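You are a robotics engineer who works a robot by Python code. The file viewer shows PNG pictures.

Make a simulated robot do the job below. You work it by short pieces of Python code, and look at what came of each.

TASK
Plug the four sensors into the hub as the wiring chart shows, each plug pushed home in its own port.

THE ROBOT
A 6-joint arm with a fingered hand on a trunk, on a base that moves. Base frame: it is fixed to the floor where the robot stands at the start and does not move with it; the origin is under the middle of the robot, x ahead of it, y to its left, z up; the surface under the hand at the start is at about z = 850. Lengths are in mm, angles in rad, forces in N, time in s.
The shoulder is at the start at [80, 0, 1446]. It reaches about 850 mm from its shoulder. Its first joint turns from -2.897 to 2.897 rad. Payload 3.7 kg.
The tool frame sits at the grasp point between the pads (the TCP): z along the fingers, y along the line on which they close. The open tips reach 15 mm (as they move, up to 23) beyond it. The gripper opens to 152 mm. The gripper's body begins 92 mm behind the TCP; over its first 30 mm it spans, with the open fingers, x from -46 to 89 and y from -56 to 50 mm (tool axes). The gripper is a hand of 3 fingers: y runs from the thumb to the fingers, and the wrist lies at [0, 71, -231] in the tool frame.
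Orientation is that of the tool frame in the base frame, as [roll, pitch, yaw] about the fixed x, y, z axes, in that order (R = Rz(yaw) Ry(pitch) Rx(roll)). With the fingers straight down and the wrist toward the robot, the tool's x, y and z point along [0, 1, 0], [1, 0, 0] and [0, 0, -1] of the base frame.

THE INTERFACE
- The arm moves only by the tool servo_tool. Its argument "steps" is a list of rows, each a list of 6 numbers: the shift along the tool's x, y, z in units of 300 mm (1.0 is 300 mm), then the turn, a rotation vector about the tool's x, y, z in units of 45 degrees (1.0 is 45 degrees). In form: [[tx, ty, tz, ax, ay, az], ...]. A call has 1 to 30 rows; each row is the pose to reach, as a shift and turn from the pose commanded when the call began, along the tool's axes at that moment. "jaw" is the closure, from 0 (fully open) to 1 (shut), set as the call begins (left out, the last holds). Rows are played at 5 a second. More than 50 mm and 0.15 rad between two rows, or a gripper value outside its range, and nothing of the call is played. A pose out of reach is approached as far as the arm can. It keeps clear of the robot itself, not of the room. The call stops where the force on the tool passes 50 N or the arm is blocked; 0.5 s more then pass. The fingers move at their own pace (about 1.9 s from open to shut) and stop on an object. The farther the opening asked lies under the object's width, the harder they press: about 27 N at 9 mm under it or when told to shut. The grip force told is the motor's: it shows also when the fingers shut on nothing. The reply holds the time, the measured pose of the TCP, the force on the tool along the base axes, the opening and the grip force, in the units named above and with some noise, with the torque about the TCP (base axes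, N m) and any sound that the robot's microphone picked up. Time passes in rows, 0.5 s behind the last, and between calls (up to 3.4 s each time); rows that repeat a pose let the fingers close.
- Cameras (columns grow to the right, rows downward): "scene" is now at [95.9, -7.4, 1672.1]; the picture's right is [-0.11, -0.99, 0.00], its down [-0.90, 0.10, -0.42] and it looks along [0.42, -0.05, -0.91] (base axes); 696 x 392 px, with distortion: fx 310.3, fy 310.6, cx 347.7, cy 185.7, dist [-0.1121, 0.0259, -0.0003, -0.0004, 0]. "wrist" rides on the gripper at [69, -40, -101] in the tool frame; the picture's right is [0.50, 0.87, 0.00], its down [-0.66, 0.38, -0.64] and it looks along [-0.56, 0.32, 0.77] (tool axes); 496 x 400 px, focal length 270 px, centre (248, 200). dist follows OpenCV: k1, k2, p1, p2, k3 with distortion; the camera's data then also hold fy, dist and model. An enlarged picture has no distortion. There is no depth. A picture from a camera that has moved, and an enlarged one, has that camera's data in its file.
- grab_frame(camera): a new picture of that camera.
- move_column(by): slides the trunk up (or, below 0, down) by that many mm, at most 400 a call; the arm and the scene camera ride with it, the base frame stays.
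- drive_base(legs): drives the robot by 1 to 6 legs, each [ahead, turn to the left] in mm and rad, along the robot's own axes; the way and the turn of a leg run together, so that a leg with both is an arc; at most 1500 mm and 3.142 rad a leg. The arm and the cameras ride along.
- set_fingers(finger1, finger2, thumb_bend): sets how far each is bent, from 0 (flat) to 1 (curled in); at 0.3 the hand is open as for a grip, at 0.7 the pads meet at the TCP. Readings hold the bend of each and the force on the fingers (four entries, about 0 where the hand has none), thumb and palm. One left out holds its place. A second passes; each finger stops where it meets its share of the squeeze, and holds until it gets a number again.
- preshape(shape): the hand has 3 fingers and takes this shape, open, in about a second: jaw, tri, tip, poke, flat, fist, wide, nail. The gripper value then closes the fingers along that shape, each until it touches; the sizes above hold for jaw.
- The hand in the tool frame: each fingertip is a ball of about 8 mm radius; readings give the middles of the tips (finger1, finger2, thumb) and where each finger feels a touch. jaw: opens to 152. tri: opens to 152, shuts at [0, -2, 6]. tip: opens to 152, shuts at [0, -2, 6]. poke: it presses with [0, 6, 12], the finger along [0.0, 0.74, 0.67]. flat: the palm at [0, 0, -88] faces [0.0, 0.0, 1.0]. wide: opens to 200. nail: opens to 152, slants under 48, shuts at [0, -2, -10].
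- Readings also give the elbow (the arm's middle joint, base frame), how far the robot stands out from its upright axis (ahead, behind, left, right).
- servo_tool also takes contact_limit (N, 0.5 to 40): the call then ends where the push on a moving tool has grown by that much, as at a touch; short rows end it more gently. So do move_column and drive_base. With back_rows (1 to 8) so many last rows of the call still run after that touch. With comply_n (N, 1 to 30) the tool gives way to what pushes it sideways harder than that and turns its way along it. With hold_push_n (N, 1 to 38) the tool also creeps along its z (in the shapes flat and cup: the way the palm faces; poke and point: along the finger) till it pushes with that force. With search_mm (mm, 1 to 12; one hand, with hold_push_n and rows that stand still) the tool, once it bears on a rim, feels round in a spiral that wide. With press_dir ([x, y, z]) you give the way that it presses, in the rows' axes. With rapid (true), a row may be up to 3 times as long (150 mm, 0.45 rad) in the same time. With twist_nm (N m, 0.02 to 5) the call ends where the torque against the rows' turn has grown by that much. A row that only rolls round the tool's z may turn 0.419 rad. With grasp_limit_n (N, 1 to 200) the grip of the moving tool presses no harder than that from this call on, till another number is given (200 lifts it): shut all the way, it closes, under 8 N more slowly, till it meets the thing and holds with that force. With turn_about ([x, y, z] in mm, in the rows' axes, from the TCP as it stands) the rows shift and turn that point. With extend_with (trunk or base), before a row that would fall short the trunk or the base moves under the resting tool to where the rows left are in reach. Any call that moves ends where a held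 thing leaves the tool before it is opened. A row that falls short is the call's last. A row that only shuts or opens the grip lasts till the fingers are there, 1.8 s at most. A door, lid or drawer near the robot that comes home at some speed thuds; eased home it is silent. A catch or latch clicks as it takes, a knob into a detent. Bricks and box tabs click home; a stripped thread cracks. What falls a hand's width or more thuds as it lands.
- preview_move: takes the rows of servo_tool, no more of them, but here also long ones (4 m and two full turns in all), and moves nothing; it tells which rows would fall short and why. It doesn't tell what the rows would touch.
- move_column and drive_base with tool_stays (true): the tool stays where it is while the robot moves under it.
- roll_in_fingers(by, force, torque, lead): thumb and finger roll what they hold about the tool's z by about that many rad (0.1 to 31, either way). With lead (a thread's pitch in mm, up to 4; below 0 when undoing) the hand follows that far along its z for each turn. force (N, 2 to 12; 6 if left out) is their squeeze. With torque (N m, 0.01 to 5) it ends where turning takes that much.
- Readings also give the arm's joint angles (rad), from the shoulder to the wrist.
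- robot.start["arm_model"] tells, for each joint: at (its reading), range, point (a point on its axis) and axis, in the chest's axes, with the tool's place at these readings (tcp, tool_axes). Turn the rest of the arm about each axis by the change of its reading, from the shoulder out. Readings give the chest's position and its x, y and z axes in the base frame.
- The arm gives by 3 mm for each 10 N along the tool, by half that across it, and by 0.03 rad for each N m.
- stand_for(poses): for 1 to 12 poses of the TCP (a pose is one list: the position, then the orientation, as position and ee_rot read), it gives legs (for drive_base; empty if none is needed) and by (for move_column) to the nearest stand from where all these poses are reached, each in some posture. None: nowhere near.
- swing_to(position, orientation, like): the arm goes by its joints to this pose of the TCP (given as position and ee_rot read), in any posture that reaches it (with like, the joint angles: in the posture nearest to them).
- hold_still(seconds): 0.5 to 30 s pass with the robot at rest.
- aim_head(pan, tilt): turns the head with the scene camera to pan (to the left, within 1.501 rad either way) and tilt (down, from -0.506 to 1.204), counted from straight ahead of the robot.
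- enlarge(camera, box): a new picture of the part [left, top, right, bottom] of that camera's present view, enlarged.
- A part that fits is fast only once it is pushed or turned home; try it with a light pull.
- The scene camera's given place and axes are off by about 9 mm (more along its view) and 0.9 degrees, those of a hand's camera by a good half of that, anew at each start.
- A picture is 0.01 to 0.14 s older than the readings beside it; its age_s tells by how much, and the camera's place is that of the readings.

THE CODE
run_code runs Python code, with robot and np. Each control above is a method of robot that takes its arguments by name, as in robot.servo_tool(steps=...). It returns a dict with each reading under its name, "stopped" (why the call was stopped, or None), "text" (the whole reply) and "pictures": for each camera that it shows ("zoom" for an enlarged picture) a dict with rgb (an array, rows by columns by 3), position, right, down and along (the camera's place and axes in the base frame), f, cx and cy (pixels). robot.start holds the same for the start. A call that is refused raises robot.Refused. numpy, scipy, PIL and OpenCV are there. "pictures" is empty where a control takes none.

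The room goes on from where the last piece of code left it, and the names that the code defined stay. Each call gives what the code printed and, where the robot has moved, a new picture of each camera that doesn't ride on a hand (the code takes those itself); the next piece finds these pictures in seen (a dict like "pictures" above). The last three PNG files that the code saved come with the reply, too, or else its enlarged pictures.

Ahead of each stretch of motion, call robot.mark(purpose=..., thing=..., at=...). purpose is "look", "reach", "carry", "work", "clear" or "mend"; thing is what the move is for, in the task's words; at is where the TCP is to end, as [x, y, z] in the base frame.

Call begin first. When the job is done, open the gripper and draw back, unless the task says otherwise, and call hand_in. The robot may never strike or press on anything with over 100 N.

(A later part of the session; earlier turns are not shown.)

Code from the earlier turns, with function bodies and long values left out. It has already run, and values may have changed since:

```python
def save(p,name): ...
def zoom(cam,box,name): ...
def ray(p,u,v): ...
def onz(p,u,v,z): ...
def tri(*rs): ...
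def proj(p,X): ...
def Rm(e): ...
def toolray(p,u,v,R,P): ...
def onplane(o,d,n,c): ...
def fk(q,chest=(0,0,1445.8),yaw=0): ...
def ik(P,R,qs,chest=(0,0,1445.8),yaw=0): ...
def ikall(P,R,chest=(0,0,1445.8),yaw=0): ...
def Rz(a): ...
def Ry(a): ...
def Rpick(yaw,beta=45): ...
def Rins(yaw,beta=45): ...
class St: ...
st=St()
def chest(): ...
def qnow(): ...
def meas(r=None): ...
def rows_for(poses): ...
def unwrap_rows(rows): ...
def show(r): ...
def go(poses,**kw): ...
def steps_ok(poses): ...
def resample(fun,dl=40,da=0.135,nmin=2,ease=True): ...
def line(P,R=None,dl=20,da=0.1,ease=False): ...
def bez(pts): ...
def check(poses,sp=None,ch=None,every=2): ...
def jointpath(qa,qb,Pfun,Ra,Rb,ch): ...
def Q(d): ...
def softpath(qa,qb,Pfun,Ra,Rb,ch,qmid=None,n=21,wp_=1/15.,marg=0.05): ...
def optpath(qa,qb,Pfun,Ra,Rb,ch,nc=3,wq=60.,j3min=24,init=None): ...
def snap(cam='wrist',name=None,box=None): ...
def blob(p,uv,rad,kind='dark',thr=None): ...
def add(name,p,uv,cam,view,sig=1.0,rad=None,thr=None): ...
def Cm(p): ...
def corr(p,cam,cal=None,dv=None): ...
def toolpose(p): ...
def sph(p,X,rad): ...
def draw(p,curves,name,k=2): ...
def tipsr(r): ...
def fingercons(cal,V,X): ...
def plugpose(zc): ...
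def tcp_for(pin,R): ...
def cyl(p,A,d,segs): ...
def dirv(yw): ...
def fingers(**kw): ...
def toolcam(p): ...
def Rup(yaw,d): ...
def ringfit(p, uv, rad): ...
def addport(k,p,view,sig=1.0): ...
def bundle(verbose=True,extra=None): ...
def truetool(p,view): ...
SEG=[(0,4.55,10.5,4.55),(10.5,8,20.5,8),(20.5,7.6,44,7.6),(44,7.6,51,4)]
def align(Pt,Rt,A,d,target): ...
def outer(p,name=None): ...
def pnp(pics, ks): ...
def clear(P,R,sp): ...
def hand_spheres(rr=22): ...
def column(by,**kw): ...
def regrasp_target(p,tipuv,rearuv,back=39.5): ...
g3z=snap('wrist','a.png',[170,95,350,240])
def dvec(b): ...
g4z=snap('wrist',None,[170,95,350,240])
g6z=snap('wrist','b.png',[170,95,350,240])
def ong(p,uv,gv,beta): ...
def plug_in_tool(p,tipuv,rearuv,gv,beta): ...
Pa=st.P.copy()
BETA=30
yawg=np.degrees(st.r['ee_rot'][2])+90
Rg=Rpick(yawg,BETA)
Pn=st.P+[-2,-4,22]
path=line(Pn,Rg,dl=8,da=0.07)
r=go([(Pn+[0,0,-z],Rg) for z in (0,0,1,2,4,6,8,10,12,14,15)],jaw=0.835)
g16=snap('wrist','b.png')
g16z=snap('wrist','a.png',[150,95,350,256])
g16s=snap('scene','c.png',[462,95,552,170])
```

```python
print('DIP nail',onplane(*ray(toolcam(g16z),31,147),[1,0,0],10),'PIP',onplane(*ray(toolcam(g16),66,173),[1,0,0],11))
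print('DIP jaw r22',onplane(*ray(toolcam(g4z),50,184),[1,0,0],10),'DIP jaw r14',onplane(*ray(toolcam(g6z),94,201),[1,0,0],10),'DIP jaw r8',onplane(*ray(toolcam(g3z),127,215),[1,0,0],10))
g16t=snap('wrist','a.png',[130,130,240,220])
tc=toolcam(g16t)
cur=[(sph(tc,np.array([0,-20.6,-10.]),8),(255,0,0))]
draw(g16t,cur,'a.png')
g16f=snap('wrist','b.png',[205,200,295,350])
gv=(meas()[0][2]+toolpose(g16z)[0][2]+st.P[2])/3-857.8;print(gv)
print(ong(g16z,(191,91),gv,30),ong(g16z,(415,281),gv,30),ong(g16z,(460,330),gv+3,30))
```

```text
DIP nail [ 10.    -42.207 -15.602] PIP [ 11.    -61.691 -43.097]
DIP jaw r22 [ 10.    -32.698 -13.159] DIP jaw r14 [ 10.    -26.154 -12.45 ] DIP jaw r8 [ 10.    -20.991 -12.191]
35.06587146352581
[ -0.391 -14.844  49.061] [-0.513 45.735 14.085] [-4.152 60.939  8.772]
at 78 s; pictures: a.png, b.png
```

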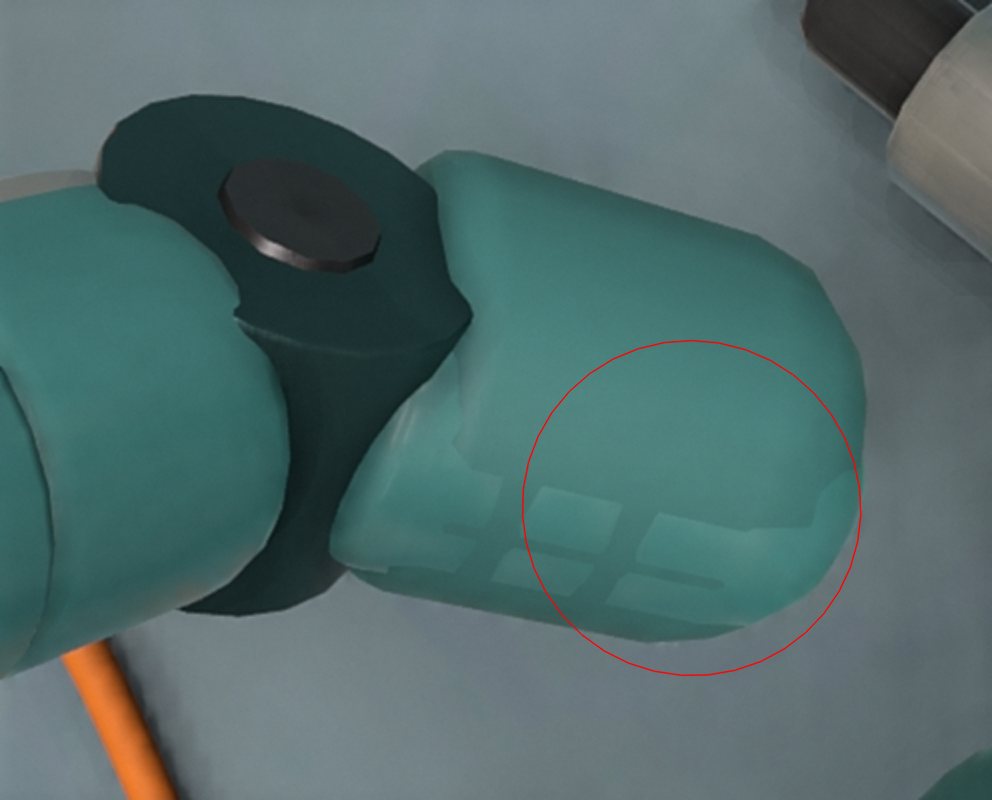

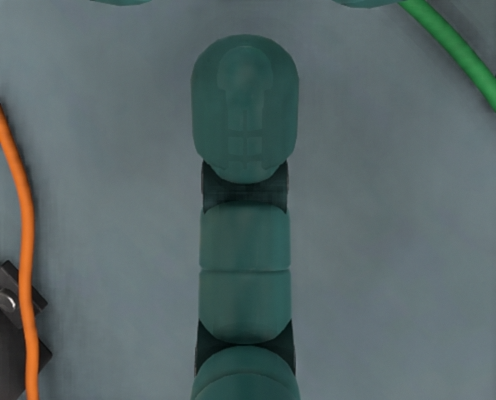

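```python
Aw=st.P+st.R@ong(g16z,(191,91),gv,30);print(Aw)
BETA=25;NP=np.array([0,11.5,-10.])
Rg=Rpick(yawg,BETA);cen=Aw-43.5*dirv(yawg)
def tcpN(z): return np.r_[cen[:2],z]-Rg@NP
print(tcpN(860),st.P)
path=line(tcpN(876),Rg,dl=7,da=0.04)+[(tcpN(876),Rg)]
check(path)
r=go(path,jaw=0.80)
g17z=snap('wrist','b.png',[150,95,350,256])
gv=(meas()[0][2]+toolpose(g17z)[0][2]+st.P[2])/3-857.8
print(gv)
```

```text
[ 550.876 -427.681  856.334]
[ 522.228 -431.1    855.797] [ 513.8 -432.5  891.4]
5 rows [np.float64(5.3459435938013), 0.02181661564992916]
0 [ 516. -432.  886.] [ 60.  44.  52.  65. -71. 105.] 0.0 [ 16. 174. 112. 103. 374.]
2 [ 520. -431.  877.] [ 58.  45.  49.  63. -69. 104.] 0.0 [  6. 172. 102.  96. 373.]
4 [ 522. -431.  872.] [ 58.  46.  47.  62. -69. 104.] 0.0 [  2. 172.  98.  93. 372.]
t 79.8 | stopped None | position [521.5, -432.3, 873.3] | ee_rot [-2.707, 0.0, -1.452] | ft_force [-0.8, 0.3, -0.4] | torque [0.01, -0.01, -0.04] | gripper_width 29.5 | finger_force 0.0 | bend [0.68, 0.68, 0.54] | finger forces [0.1, 0.0, 0.0, 0.0, 0.0, 0.1] | fingertips [[20.4, 11.0, -9.7], [-19.8, 11.4, -9.1], [0.0, -23.1, -10.8]] | q [ 58.  45.  48.  61. -69. 105.] chest [-1.1, -0.1, 1285.3]
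   joints allow a turn about the tool's z of [0.873, -0.349]
14.957764605698912
at 80 s; pictures: scene, b.png
```

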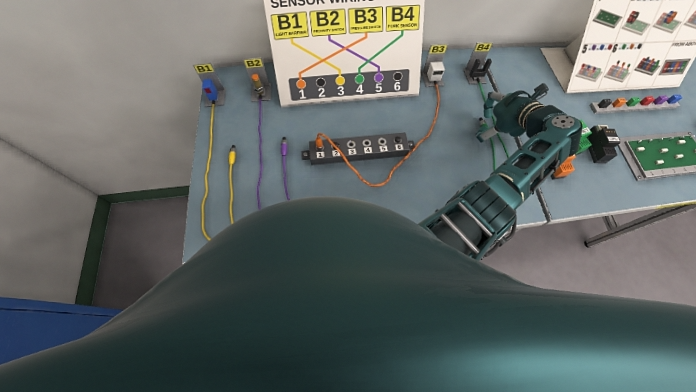

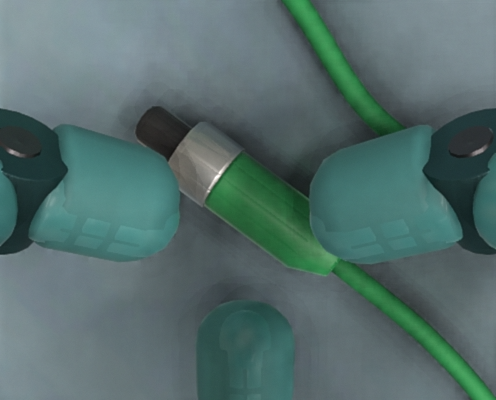

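```python
def plug_in_toolN(p,tipuv,rearuv,gv,beta,back=43.5):
    A=ong(p,tipuv,gv,beta);B=ong(p,rearuv,gv,beta);pv=dvec(beta)
    d=(A-B);L=np.linalg.norm(d);d/=L;yaw=-np.degrees(np.arctan2(d[0],d@pv))
    C=(A+B)/2-d*(back-25.2);off=C-NP
    print('tip',A,'rear',B,'len',round(L,1),'yaw err',round(yaw,1),'x off',round(off[0],1),'ahead',round(off@pv,1));return off[0],off@pv,yaw
ex,ea,ey=plug_in_toolN(g17z,(155,127),(338,264),gv,BETA)
print('cable',ong(g17z,(395,130),gv+5,BETA))
Rn_=Rz(ey*0.7)@st.R
Pd=st.P+st.R@NP+st.R[:,0]*ex+st.R@dvec(BETA)*ea-Rn_@NP;print(Pd-st.P)
path=[(Pd+[0,0,-z],Rn_) for z in (2,6,9,11,13,15,17,19,21,23)]
r=go(path,contact_limit=5)
st.P=np.r_[Pd[:2],st.P[2]];st.R=Rn_
g18z=snap('wrist','a.png',[150,95,350,256])
print('tips',[meas()[0]+meas()[1]@np.array(t) for t in r['fingertips']])
```

```text
tip [ -1.201 -21.578  26.566] rear [ 0.049 22.542  5.992] len 48.7 yaw err 1.5 x off -0.1 ahead 2.8
cable [28.345 17.089 14.052]
[2.732 0.698 0.   ]
t 82.4 | stopped stopped in row 10: the force on the tool changed by as much as was asked; the commanded pose now lies on the row's line, as far along as the tool got | position [524.5, -431.2, 856.2] | ee_rot [-2.705, -0.002, -1.438] | ft_force [-0.4, 0.6, 1.5] | torque [-0.05, 0.05, -0.05] | gripper_width 29.9 | finger_force 0.0 | bend [0.68, 0.68, 0.54] | finger forces [0.0, 0.1, 0.1, 0.0, 0.5, 0.0] | fingertips [[20.4, 11.0, -9.7], [-19.8, 11.4, -9.1], [0.3, -24.0, -9.9]] | q [ 58.  47.  41.  63. -67.  99.] chest [-0.9, -0.4, 1284.9]
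   touch [None, None, [-0.4, -17.4, -2.0]]
   joints allow a turn about the tool's z of [0.873, -0.175]
   stopped in row 10 the force on the tool changed by as much as was asked; the commanded pose now lies on the row's line, as far along as the tool got
tips [array([ 513.254, -453.275,  860.38 ]), array([ 507.824, -413.445,  859.586]), array([ 541.943, -429.134,  875.32 ])]
at 82 s; pictures: scene, a.png
```

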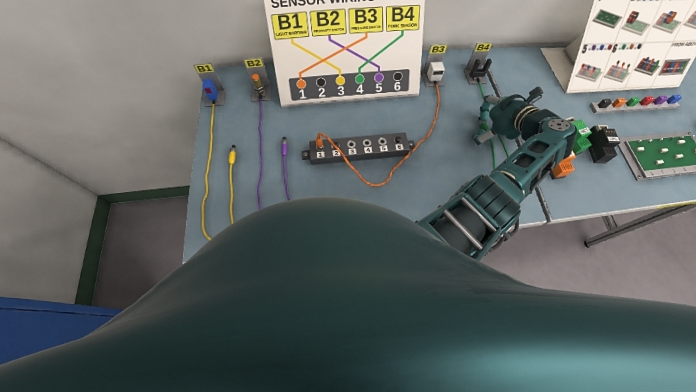

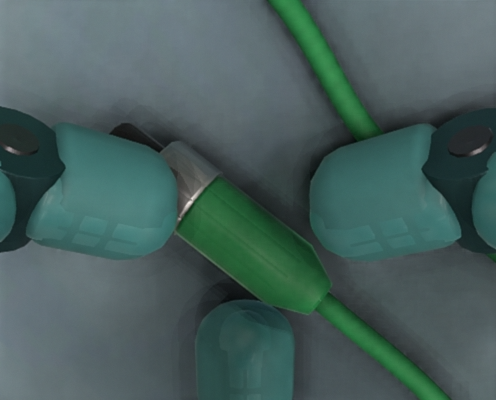

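```python
r=go([(st.P+[0,0,-1],st.R)]*4,jaw=0.915,grasp_limit_n=12)
g19z=snap('wrist','a.png',[150,95,350,256])
print('tips',[meas()[0]+meas()[1]@np.array(t) for t in r['fingertips']])
```

```text
t 84.5 | stopped None | position [525.2, -431.1, 857.5] | ee_rot [-2.706, -0.006, -1.436] | ft_force [-0.2, -0.7, 3.2] | torque [-0.04, -0.02, 0.01] | gripper_width 13.7 | finger_force 4.5 | bend [0.72, 0.72, 0.96] | finger forces [7.0, 6.8, 0.0, 0.0, 4.3, 0.0] | fingertips [[12.7, 7.8, -9.6], [-14.1, 7.9, -9.4], [-0.4, -10.2, -14.6]] | q [ 58.  47.  41.  63. -67.  99.] chest [-0.6, -0.9, 1284.9]
   mean force [0.03, -1.35, 2.81]
   touch [[7.4, 8.7, -3.6], [-7.5, 9.5, -4.1], [1.4, -5.3, -7.5]]
   joints allow a turn about the tool's z of [0.873, -0.175]
tips [array([ 515.881, -445.147,  862.988]), array([ 512.273, -418.593,  862.604]), array([ 528.191, -430.184,  875.038])]
at 85 s; pictures: scene, a.png
```

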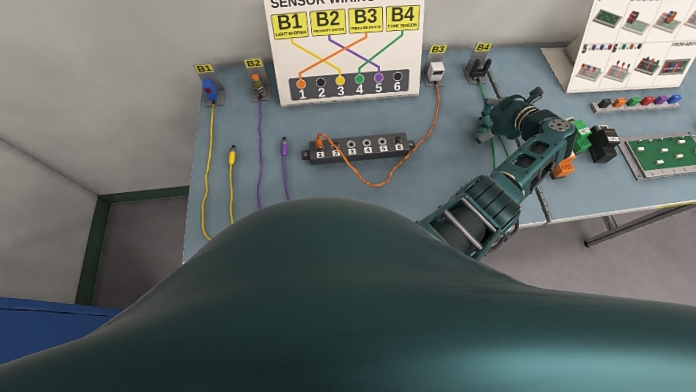

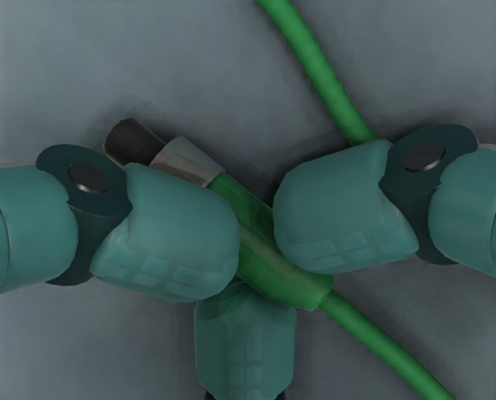

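```python
robot.mark(purpose='carry',thing='green plug of B4 to port 4',at=[502,-95,935])
Pa=st.P.copy()
r=go([(Pa+[0,0,z],st.R) for z in (3,7,12,18,24,30,30)])
g20z=snap('wrist','a.png',[150,95,350,256]);g20s=snap('scene','c.png',[462,95,552,170])
```

```text
t 86.3 | stopped None | position [525.7, -430.2, 883.8] | ee_rot [-2.707, -0.003, -1.437] | ft_force [0.4, -0.7, 0.1] | torque [0.02, 0.0, -0.01] | gripper_width 13.2 | finger_force 1.6 | bend [0.72, 0.71, 0.59] | finger forces [3.9, 3.9, 0.1, 0.0, 0.6, 0.0] | fingertips [[12.7, 7.8, -9.6], [-14.1, 7.9, -9.4], [-0.4, -14.3, -10.5]] | q [ 58.  46.  49.  61. -70. 106.] chest [-0.2, -0.1, 1286.7]
   touch [[6.5, 9.0, -5.5], [-7.2, 9.5, -3.8], [0.9, -9.9, -2.8]]
   joints allow a turn about the tool's z of [0.873, -0.349]
at 86 s; pictures: scene, a.png, c.png
```

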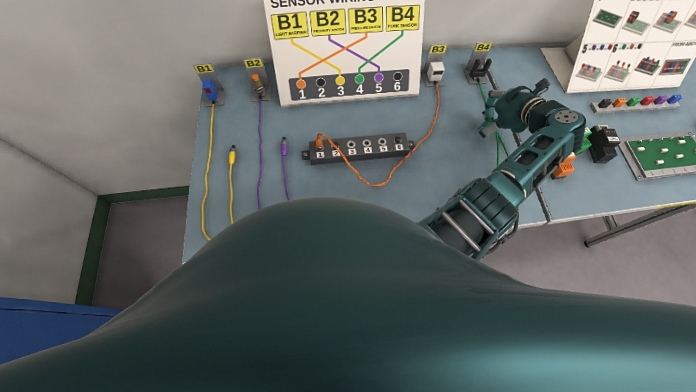

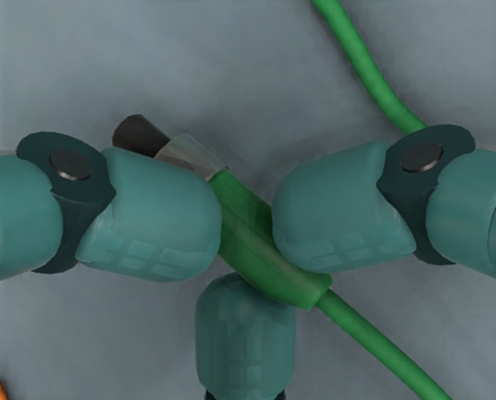

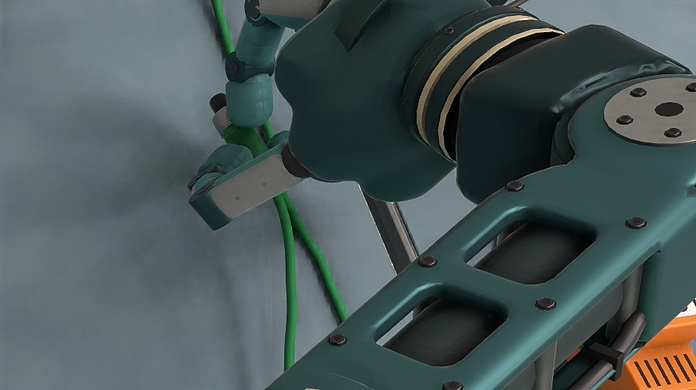

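```python
def fitplug(p,tipuv,rearuv,x=0):
    tc=toolcam(p);A=onplane(*ray(tc,*tipuv),[1,0,0],x);B=onplane(*ray(tc,*rearuv),[1,0,0],x);L=np.linalg.norm(A-B);d=(A-B)/L
    print('tip',A,'rear',B,'len',round(L,1),'beta',round(np.degrees(np.arctan2(d[2],-d[1])),1));return A,d
fitplug(g20z,(131,136),(323,293))
Pa=st.P.copy()
r=go([(Pa+[0,0,z],st.R) for z in (6,13,20,25,25)],jaw=0.965,grasp_limit_n=16)
g21z=snap('wrist','a.png',[150,95,350,256]);g21s=snap('scene','c.png',[462,90,552,165])
```

```text
tip [  0.    -26.329  16.746] rear [ 0.    17.477 -5.638] len 49.2 beta 27.1
t 87.5 | stopped None | position [524.9, -431.0, 909.6] | ee_rot [-2.707, -0.003, -1.437] | ft_force [-0.5, 0.1, -0.9] | torque [0.02, 0.0, 0.0] | gripper_width 11.8 | finger_force 11.0 | bend [0.72, 0.71, 0.96] | finger forces [11.9, 12.3, 0.0, 0.0, 2.4, 0.1] | fingertips [[13.6, 7.2, -8.4], [-14.1, 7.9, -9.4], [0.3, -8.7, -14.6]] | q [ 58.  46.  54.  59. -73. 111.] chest [-0.3, -0.1, 1286.7]
   touch [[6.3, 9.1, -3.0], [-6.6, 8.6, -3.3], [1.5, -2.6, -7.2]]
   joints allow a turn about the tool's z of [0.698, -0.524]
at 88 s; pictures: scene, a.png, c.png
```

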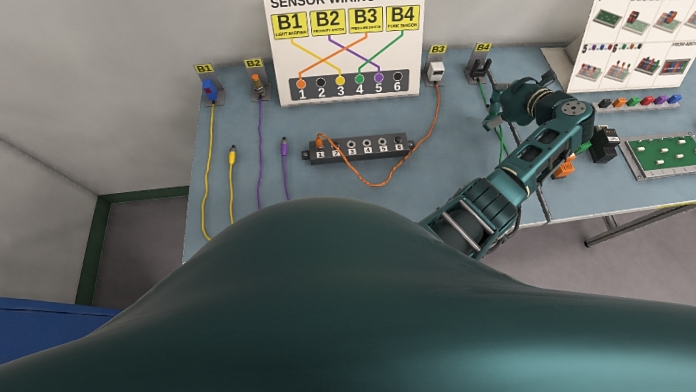

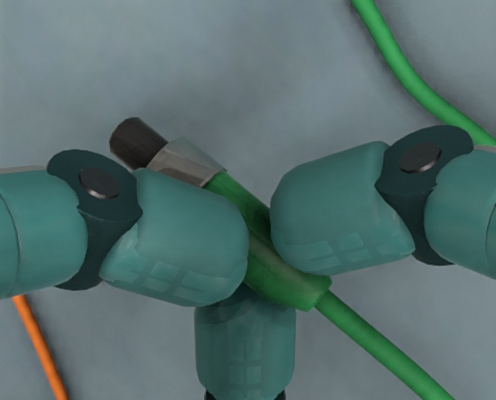

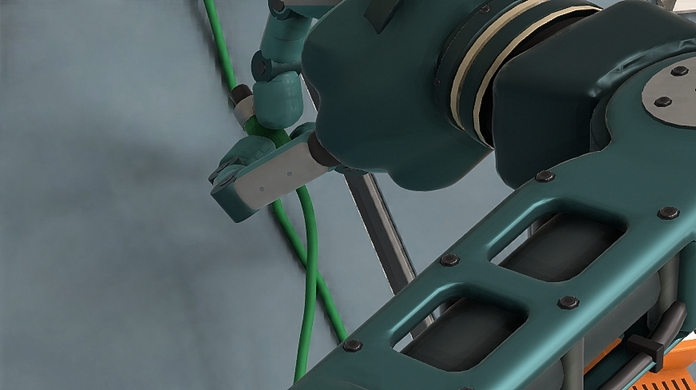

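```python
r=fingers(thumb_bend=0.675)
g22z=snap('wrist','a.png',[150,95,350,256]);g22s=snap('scene','c.png',[462,90,552,165])
```

```text
t 88.5 | stopped None | position [525.0, -430.9, 909.4] | ee_rot [-2.707, -0.003, -1.437] | ft_force [-0.6, 0.6, -0.1] | torque [0.0, -0.03, 0.0] | gripper_width 28.9 | finger_force 8.5 | bend [0.72, 0.71, 0.38] | finger forces [8.3, 8.5, 0.0, 0.0, 0.1, 0.0] | fingertips [[13.6, 7.2, -8.4], [-14.1, 7.9, -9.4], [0.0, -32.2, 3.2]] | q [ 58.  46.  54.  59. -73. 111.] chest [-0.3, -0.1, 1286.7]
   mean force [-0.08, 0.06, -0.3]
   touch [[6.1, 9.1, -3.9], [-7.4, 9.1, -3.7], None]
at 89 s; pictures: scene, a.png, c.png
```

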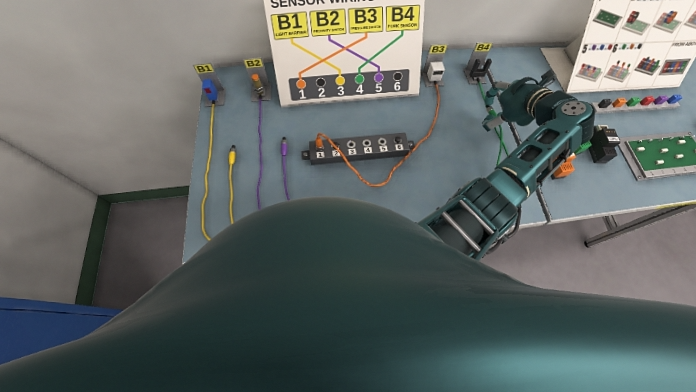

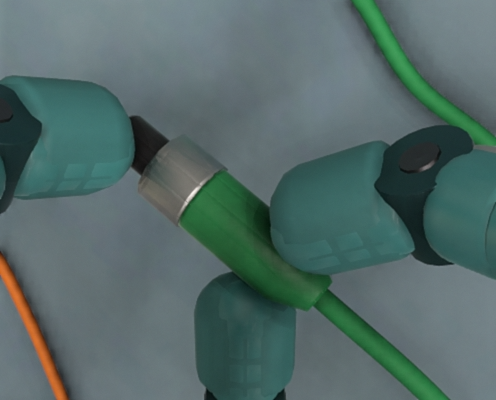

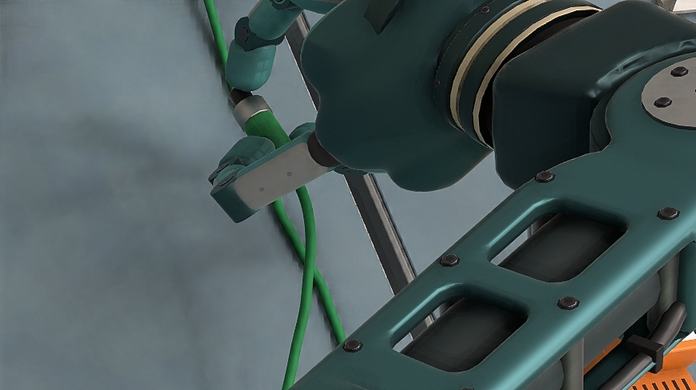

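```python
g22=snap('wrist','b.png')
r=fingers(thumb_bend=0.72)
g23z=snap('wrist','a.png',[150,95,350,256]);g23=snap('wrist','c.png')
```

```text
t 89.5 | stopped None | position [525.0, -430.9, 909.3] | ee_rot [-2.707, -0.003, -1.437] | ft_force [-0.5, -0.2, -0.1] | torque [0.0, 0.01, -0.05] | gripper_width 22.3 | finger_force 8.8 | bend [0.72, 0.71, 0.39] | finger forces [7.9, 8.7, 0.1, 0.0, 0.7, 0.0] | fingertips [[13.6, 7.2, -8.4], [-14.1, 7.9, -9.4], [0.5, -25.9, 2.4]] | q [ 58.  46.  54.  59. -73. 111.] chest [-0.2, -0.1, 1286.7]
   mean force [-0.5, -0.13, -0.37]
   touch [[6.1, 9.0, -4.8], [-7.0, 9.1, -4.4], [0.3, -22.4, 7.2]]
at 90 s; pictures: scene, b.png, a.png, c.png
```

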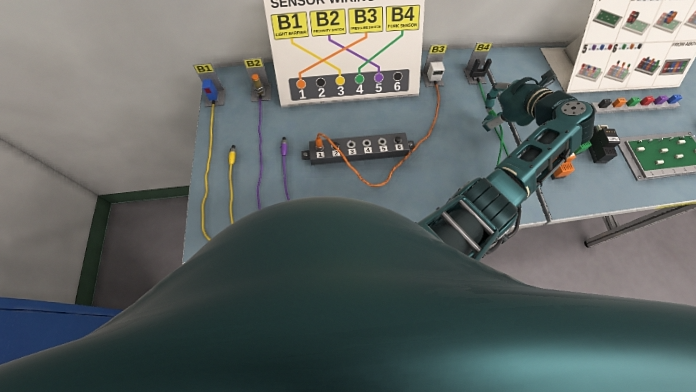

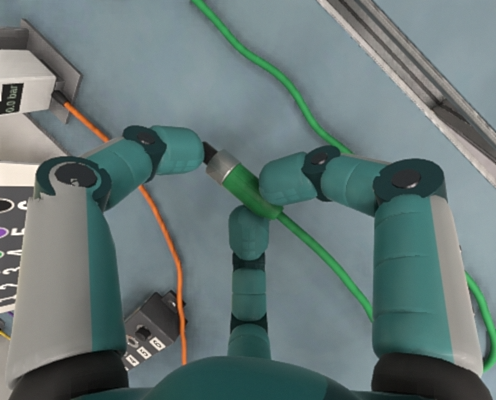

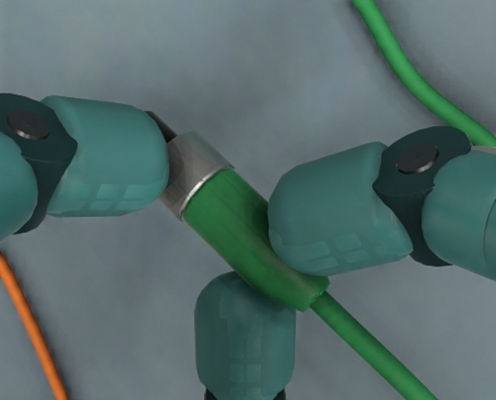

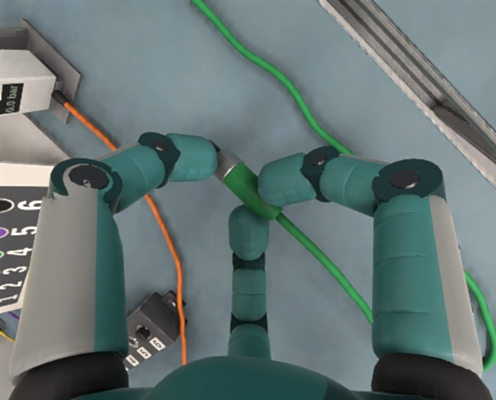

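```python
r=fingers(thumb_bend=0.82)
g24z=snap('wrist','a.png',[150,95,350,256]);g24s=snap('scene','c.png',[462,90,552,165])
```

```text
t 90.8 | stopped None | position [525.0, -430.9, 909.4] | ee_rot [-2.707, -0.003, -1.437] | ft_force [-0.1, 0.3, 0.3] | torque [-0.01, -0.02, -0.03] | gripper_width 13.2 | finger_force 12.6 | bend [0.72, 0.71, 0.64] | finger forces [8.5, 8.6, 0.1, 0.0, 8.0, 0.0] | fingertips [[13.6, 7.2, -8.4], [-14.2, 8.2, -7.7], [0.1, -16.2, 1.4]] | q [ 58.  46.  54.  59. -73. 111.] chest [-0.2, -0.1, 1286.7]
   mean force [0.26, 0.06, -0.19]
   touch [[5.7, 9.4, -3.4], [-8.2, 10.5, -4.2], [0.0, -12.0, 7.5]]
at 91 s; pictures: scene, a.png, c.png
```

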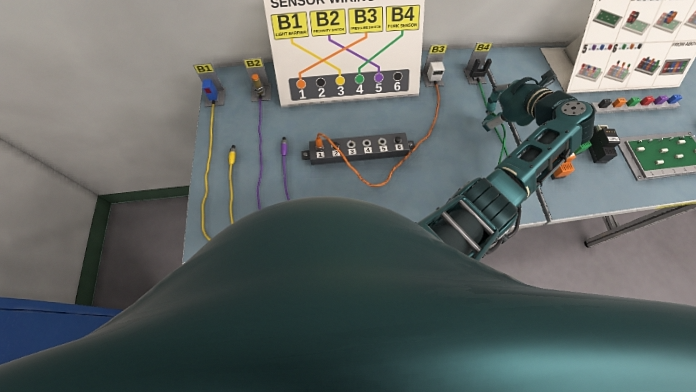

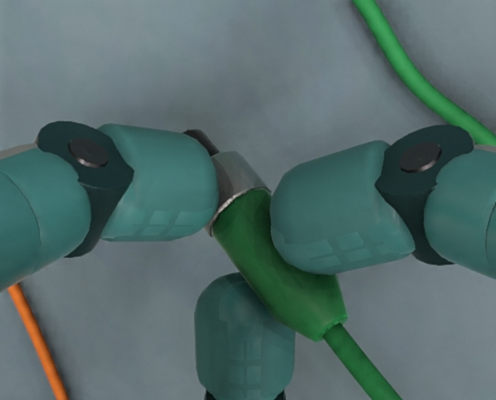

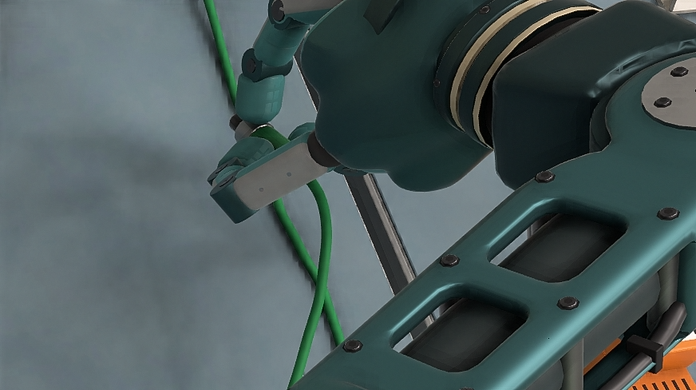

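```python
g24t=snap('wrist','b.png',[190,125,300,240]);g24=snap('wrist','c.png')
A,d=fitplug(g24z,(197,148),(334,327))
B=A-d*49.5
print('pinch from tip',(A-np.array([0,9.8,-3.8]))@d,'off axis',np.cross(A-np.array([0,9.8,-3.8]),d))
print('thumb from tip',(A-np.array([0,-16.2,1.4]))@d,np.cross(A-np.array([0,-16.2,1.4]),d))
draw(g24z,cyl(toolcam(g24z),A,d,SEG),'a.png')
for p,a_,b_ in ((g22,(146,136),(75,175)),(g23,(160,146),(86,177))):
    print('DIP',onplane(*ray(toolcam(p),*a_),[1,0,0],10),'PIP',onplane(*ray(toolcam(p),*b_),[1,0,0],11))
print('DIP now',onplane(*ray(toolcam(g24z),88,153),[1,0,0],10),'DIP curled',onplane(*ray(toolcam(g21z),100,184),[1,0,0],10))
```

```text
tip [  0.    -11.95   24.242] rear [  0.     19.021 -14.088] len 49.3 beta 51.1
pinch from tip 35.481303538123356 off axis [0.706 0.    0.   ]
thumb from tip 15.096180983536728 [17.662  0.    -0.   ]
DIP [ 10.    -50.145  -9.247] PIP [ 11.    -59.729 -42.6  ]
DIP [ 10.    -44.219 -11.434] PIP [ 11.    -57.321 -41.814]
DIP now [ 10.    -34.244 -10.679] DIP curled [ 10.    -31.137 -17.019]
at 91 s; pictures: b.png, c.png, a.png
```

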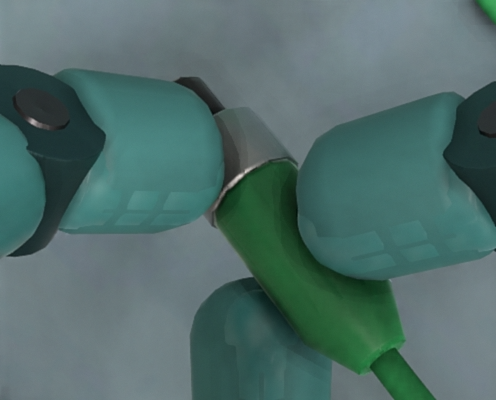

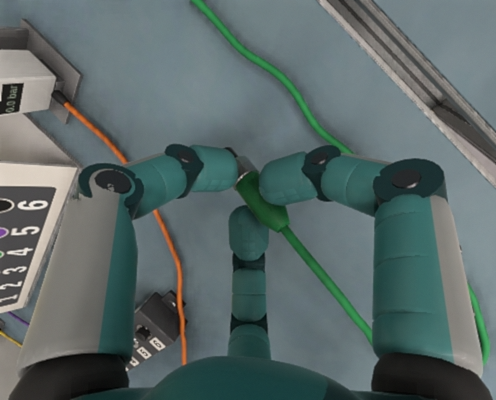

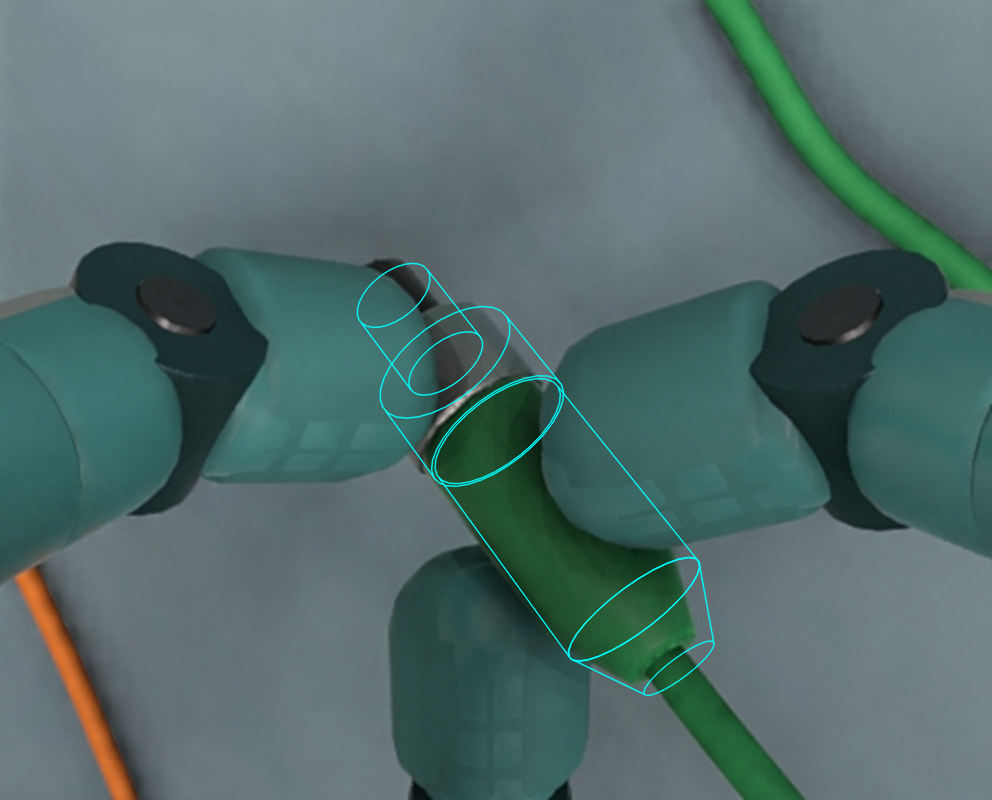

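```python
r=fingers(thumb_bend=0.73)
r=fingers(thumb_bend=0.93)
g25z=snap('wrist','a.png',[150,95,350,256])
```

```text
t 91.7 | stopped None | position [525.0, -430.9, 909.3] | ee_rot [-2.707, -0.003, -1.437] | ft_force [-0.1, 0.2, 0.2] | torque [-0.02, -0.01, -0.02] | gripper_width 11.2 | finger_force 12.9 | bend [0.72, 0.71, 0.67] | finger forces [8.5, 8.3, 0.1, 0.0, 8.8, 0.0] | fingertips [[13.1, 7.9, -9.4], [-14.2, 8.2, -7.7], [0.5, -11.6, 2.9]] | q [ 58.  46.  54.  59. -73. 111.] chest [-0.2, -0.1, 1286.7]
   mean force [-0.12, 0.13, -0.55]
   touch [[6.4, 9.4, -3.2], [-8.0, 9.2, -4.2], [-0.5, -8.0, 8.0]]
t 92.6 | stopped None | position [525.0, -430.9, 909.3] | ee_rot [-2.707, -0.003, -1.437] | ft_force [0.8, 1.1, -0.2] | torque [0.04, 0.0, 0.0] | gripper_width 3.2 | finger_force 8.9 | bend [0.72, 0.71, 0.71] | finger forces [7.3, 6.9, 0.1, 0.0, 4.4, 0.1] | fingertips [[13.3, 8.1, -8.7], [-14.5, 8.1, -8.1], [0.0, -2.3, 0.5]] | q [ 58.  46.  54.  59. -73. 111.] chest [-0.2, -0.1, 1286.7]
   mean force [-0.06, -0.21, -0.29]
   touch [[6.8, 8.9, -0.3], [-7.3, 9.4, -1.4], [-0.3, 3.1, 2.8]]
at 93 s; pictures: scene, a.png
```

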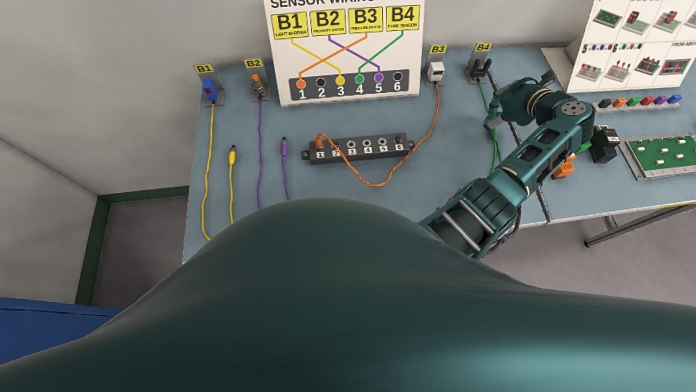

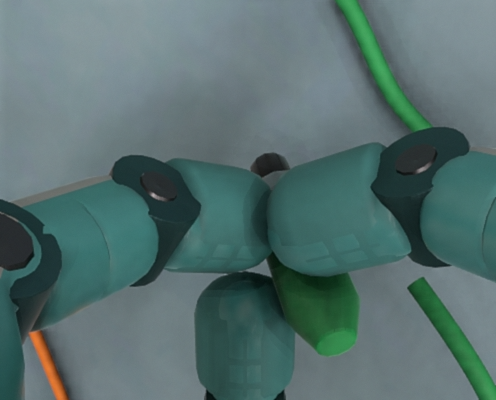

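```python
print(st.log[-1]['text']);print(st.log[-2]['text'][-300:])
g25=snap('wrist','a.png');g25b=snap('wrist','b.png',[240,170,380,290]);g25s=snap('scene','c.png',[465,100,535,190])
```

```text
t: 92.6
position: [525.0, -430.9, 909.3]
ee_rot: [-2.707, -0.003, -1.437]
ft_force: [0.8, 1.1, -0.2]
mean force: [-0.06, -0.21, -0.29]
torque: [0.04, 0.0, 0.0]
gripper_width: 3.2
finger_force: 8.9
shape: fingers
bend: [0.72, 0.71, 0.71]
finger forces: [7.3, 6.9, 0.1, 0.0, 4.4, 0.1]
fingertips: [[13.3, 8.1, -8.7], [-14.5, 8.1, -8.1], [0.0, -2.3, 0.5]]
touch: [[6.8, 8.9, -0.3], [-7.3, 9.4, -1.4], [-0.3, 3.1, 2.8]]
joint angles: [1.007, 0.808, 0.0, 0.949, 1.037, -1.274, 1.934]
elbow: [224.7, -231.5, 1072.9]
trunk travel left (down, up): [-646.0, 194.0]
robot x, y, heading: [0.3, 1.6, -0.002]
stands out: [562.0, 268.0, 304.0, 528.0]
chest position: [-0.2, -0.1, 1286.7]
chest axes: [[1.0, 0.0, -0.0001], [0.0, 1.0, 0.0002], [0.0001, -0.0002, 1.0]]
head pan, tilt: [-0.112, 1.133]
w: [224.7, -231.5, 1072.9]
trunk travel left (down, up): [-646.0, 194.0]
robot x, y, heading: [0.3, 1.6, -0.002]
stands out: [567.0, 268.0, 304.0, 528.0]
chest position: [-0.2, -0.1, 1286.7]
chest axes: [[1.0, 0.0, -0.0001], [0.0, 1.0, 0.0002], [0.0001, -0.0002, 1.0]]
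head pan, tilt: [-0.112, 1.133]
at 93 s; pictures: a.png, b.png, c.png
```

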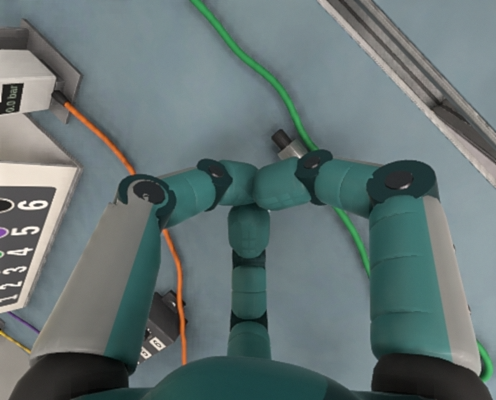

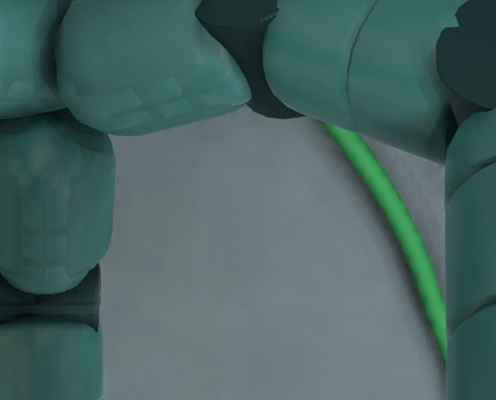

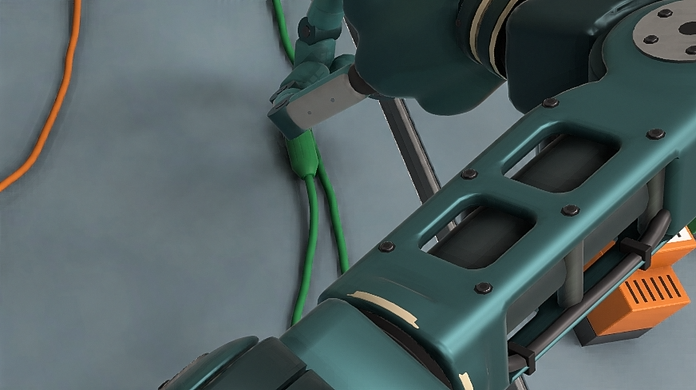

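```python
g26t=snap('wrist','a.png',[250,100,340,175]);g26s=snap('scene','b.png',[480,105,520,145]);g26w=snap('scene','c.png',[440,60,600,240])
pc=corr(g25,'w');Pt,Rt=toolpose(g25);print(Pt,st.P)
print('tip',onz(pc,280,136,857.8),'cable',[np.round(onz(pc,*q,852.5)[:2],1) for q in [(243,55),(282,92),(297,126),(310,146),(343,213),(360,248),(367,272)]])
ps=corr(g25s,'s');print('rear',onz(ps,308,176,857.8),'body',onz(ps,300,140,857.8),'own',[np.round(onz(ps,*q,853)[:2],1) for q in [(314,230),(307,275),(297,320)]],'cable',[np.round(onz(ps,*q,852.5)[:2],1) for q in [(277,5),(289,55),(324,178),(337,225),(344,268)]])
ps=corr(g16s,'s');print('ref scene tip',onz(ps,202,132,857.8),'ref wrist',onz(corr(g16z,'w'),191,91,857.8))
```

```text
[ 526.067 -429.611  911.52 ] [ 524.96  -430.402  910.2  ]
tip [ 535.553 -440.4    857.8  ] cable [array([ 584.6, -457.2]), array([ 552.9, -458.4]), array([ 532.4, -450.6]), array([ 517.9, -447.7]), array([ 470.4, -432.1]), array([ 443.1, -423. ]), array([ 424.8, -413.7])]
rear [ 484.816 -431.463  857.8  ] body [ 510.723 -434.838  857.8  ] own [array([ 450.3, -426.1]), array([ 421. , -412.3]), array([ 393. , -397.2])] cable [array([ 618.6, -456.6]), array([ 578.3, -451.8]), array([ 485.5, -444.2]), array([ 452.4, -441.2]), array([ 423.5, -435.8])]
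ref scene tip [ 552.458 -421.402  857.8  ] ref wrist [ 551.607 -426.668  857.8  ]
at 93 s; pictures: a.png, b.png, c.png
```

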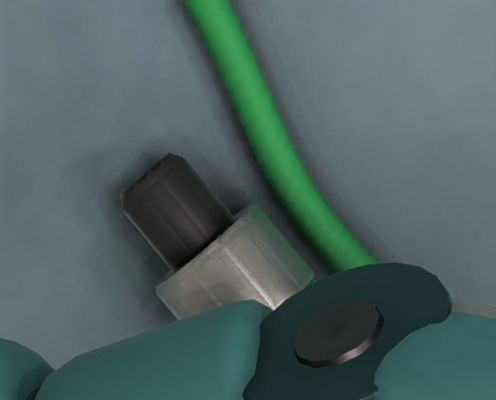

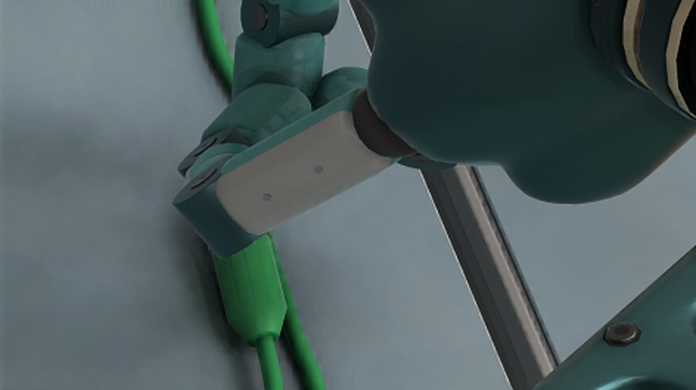

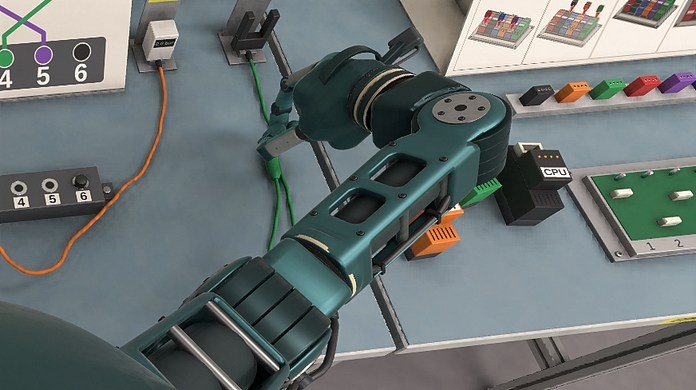

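```python
robot.mark(purpose='mend',thing='pick the fallen green plug up',at=[505,-439,862])
BETA=40;yawg=-3.5
Aw=np.array([535.0,-440.8,857.8]);Rg=Rpick(yawg,BETA);cen=Aw-43.5*dirv(yawg)
path=line(tcpN(880),Rg,dl=7,da=0.045)+[(tcpN(880),Rg)]
check(path);print(ik(tcpN(858),Rg,qnow(),chest()))
r=go(path,jaw=0.80)
print(r['shape'])
g27z=snap('wrist','a.png',[150,95,350,256]);g27=snap('wrist','b.png');g27s=snap('scene','c.png',[470,100,530,160])
gv=(meas()[0][2]+toolpose(g27z)[0][2]+st.P[2])/3-857.8
print(gv)
```

```text
9 rows [np.float64(4.564929457229787), 0.04097634560063428]
0 [ 523. -431.  906.] [ 58.  44.  56.  61. -72. 110.] 0.0 [ 36. 176. 115.  97. 372.]
2 [ 518. -434.  899.] [ 60.  41.  58.  65. -68. 109.] 0.0 [ 28. 174. 116. 105. 372.]
4 [ 514. -436.  891.] [ 61.  38.  60.  69. -65. 107.] 0.0 [ 20. 173. 118. 112. 372.]
6 [ 509. -438.  884.] [ 62.  35.  61.  73. -62. 104.] 0.0 [ 12. 172. 119. 120. 373.]
8 [ 507. -439.  880.] [ 62.  34.  61.  75. -60. 102.] 0.0 [  8. 172. 119. 122. 373.]
(array([ 1.085,  0.596,  0.   ,  0.974,  1.368, -1.033,  1.675]), np.float64(5.420256962962467e-13))
t 95.6 | stopped None | position [506.4, -438.9, 879.4] | ee_rot [-2.443, -0.002, -1.638] | ft_force [-0.5, 0.1, 0.3] | torque [-0.01, 0.03, 0.0] | gripper_width 28.8 | finger_force 0.2 | bend [0.68, 0.68, 0.54] | finger forces [0.0, 0.0, 0.0, 0.0, 0.0, 0.1] | fingertips [[20.0, 12.7, -9.8], [-20.0, 12.5, -9.7], [0.4, -24.4, -9.6]] | q [ 62.  33.  62.  75. -60. 102.] chest [-0.2, 0.0, 1286.7]
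   joints allow a turn about the tool's z of [0.698, -1.222]
nail
21.65082462807311
at 96 s; pictures: scene, a.png, b.png, c.png
```

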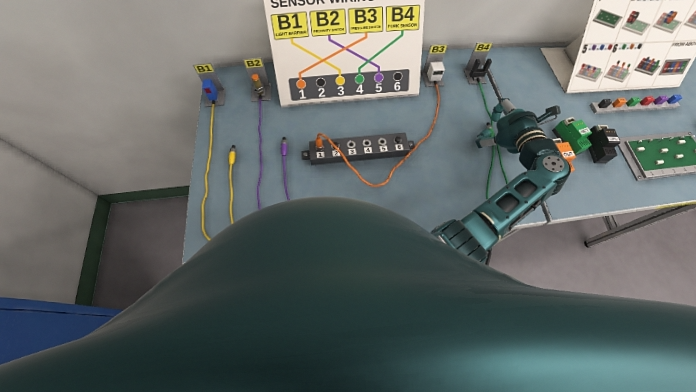

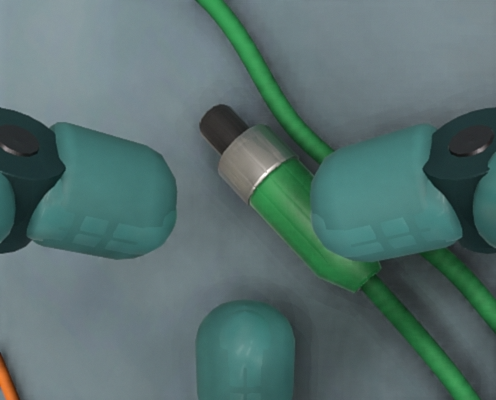

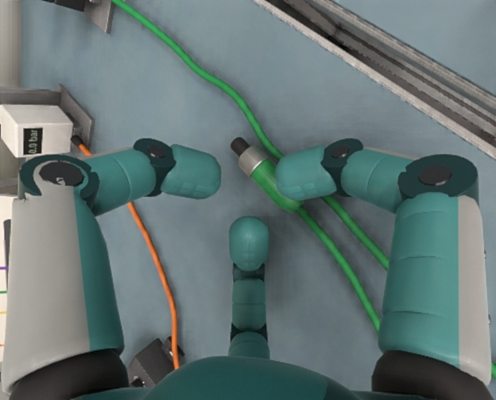

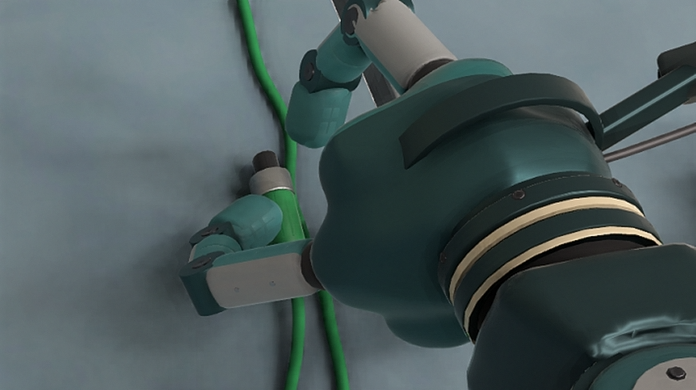

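```python
ex,ea,ey=plug_in_toolN(g27z,(217,123),(369,277),gv,BETA,back=44.5)
print('cable',ong(g27z,(318,152),gv+5.3,BETA),ong(g27z,(437,255),gv+5.3,BETA))
Rn_=Rz(ey*0.7)@st.R
Pd=st.P+st.R@NP+st.R[:,0]*ex+st.R@dvec(BETA)*ea-Rn_@NP;print(Pd-st.P)
zc=gv+857.8+(Rn_@NP)[2];dz=zc-862.0;print('centres now',zc,'drop',dz)
path=[(Pd+[0,0,-z],Rn_) for z in (2,6,10,13,dz-3,dz-1.5,dz,dz)]
r=go(path,contact_limit=5)
st.P=np.r_[Pd[:2],st.P[2]];st.R=Rn_
g28z=snap('wrist','a.png',[150,95,350,256])
print('tips',[meas()[0]+meas()[1]@np.array(t) for t in r['fingertips']],toolpose(g28z)[0],st.P)
```

```text
tip [ 1.918 -8.476 35.376] rear [ 1.709 29.032  3.903] len 49.0 yaw err -0.2 x off 1.7 ahead 0.7
cable [11.633 11.619 25.433] [13.53  37.371  3.824]
[ 0.579 -1.815  0.   ]
centres now 879.7192115478676 drop 17.719211547867644
t 97.4 | stopped None | position [508.1, -441.2, 862.9] | ee_rot [-2.443, -0.002, -1.638] | ft_force [1.0, 0.0, 0.6] | torque [0.01, 0.01, -0.01] | gripper_width 28.8 | finger_force 0.1 | bend [0.68, 0.68, 0.54] | finger forces [0.1, 0.0, 0.1, 0.0, 0.1, 0.0] | fingertips [[20.0, 12.7, -9.8], [-20.0, 12.5, -9.7], [0.4, -24.4, -9.6]] | q [ 62.  34.  57.  78. -59.  97.] chest [-0.2, -0.1, 1286.7]
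   joints allow a turn about the tool's z of [0.873, -0.873]
tips [array([ 490.765, -460.08 ,  862.276]), array([ 493.668, -420.185,  862.248]), array([ 520.558, -442.393,  885.945])] [ 508.111 -440.729  862.568] [ 507.369 -440.89   862.012]
at 98 s; pictures: scene, a.png
```

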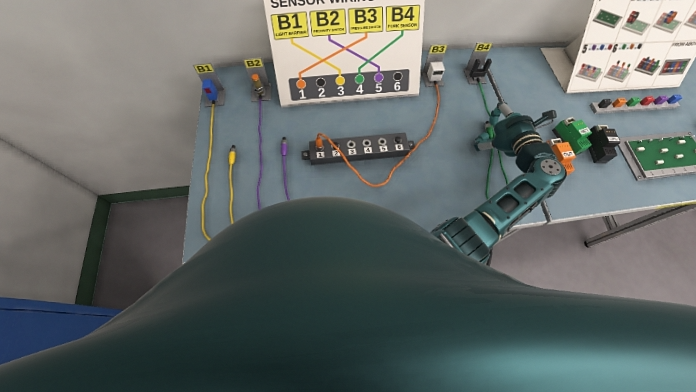

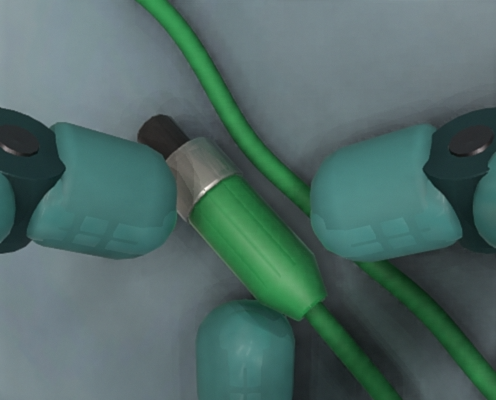

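```python
Pa=st.P.copy()
r=go([(Pa+[0,0,-z],st.R) for z in (2,3.2,3.2)],jaw=0.85)
print('tips',[meas()[0]+meas()[1]@np.array(t) for t in r['fingertips']])
r=go([(st.P+[0,0,-0.8],st.R)]*3,jaw=0.955,grasp_limit_n=16)
g29z=snap('wrist','a.png',[150,95,350,256])
print('tips',[meas()[0]+meas()[1]@np.array(t) for t in r['fingertips']],'touch',[None if t is None else meas()[0]+meas()[1]@np.array(t) for t in r.get('touch',[])])
```

```text
t 99.6 | stopped None | position [505.8, -441.3, 860.8] | ee_rot [-2.442, -0.003, -1.636] | ft_force [-1.3, 0.7, 2.3] | torque [0.03, 0.01, 0.01] | gripper_width 20.6 | finger_force 0.1 | bend [0.72, 0.73, 0.56] | finger forces [0.0, 3.3, 0.0, 0.1, 0.0, 0.1] | fingertips [[14.8, 8.7, -10.6], [-13.9, 6.9, -14.3], [0.7, -18.3, -10.9]] | q [ 62.  34.  56.  78. -59.  97.] chest [-1.4, -0.8, 1285.7]
   touch [None, [-4.4, 9.1, -7.2], None]
   joints allow a turn about the tool's z of [0.873, -0.873]
tips [array([ 491.383, -455.183,  863.353]), array([ 492.251, -426.466,  867.256]), array([ 512.726, -442.393,  880.925])]
t 101.3 | stopped stopped in row 3: the held thing left the tool; the commanded pose is now the measured one | position [508.2, -441.2, 858.2] | ee_rot [-2.443, -0.002, -1.636] | ft_force [0.4, -0.4, 1.3] | torque [0.02, 0.03, 0.02] | gripper_width 6.6 | finger_force 0.1 | bend [0.74, 0.74, 0.61] | finger forces [0.0, 1.3, 0.0, 0.0, 0.0, 0.0] | fingertips [[9.7, 5.0, -10.6], [-10.1, 6.2, -10.4], [-0.3, -12.8, -10.3]] | q [ 62.  34.  56.  78. -59.  96.] chest [0.4, -0.8, 1286.6]
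   mean force [0.0, 0.17, 1.62]
   touch [None, [-28.9, 22.6, -8.2], None]
   joints allow a turn about the tool's z of [0.873, -0.873]
   stopped in row 3 the held thing left the tool; the commanded pose is now the measured one
tips [array([ 496.945, -450.176,  863.121]), array([ 497.447, -430.368,  862.156]), array([ 511.392, -441.075,  874.319])] touch [None, array([ 487.55 , -410.907,  849.886]), None]
at 101 s; pictures: scene, a.png
```

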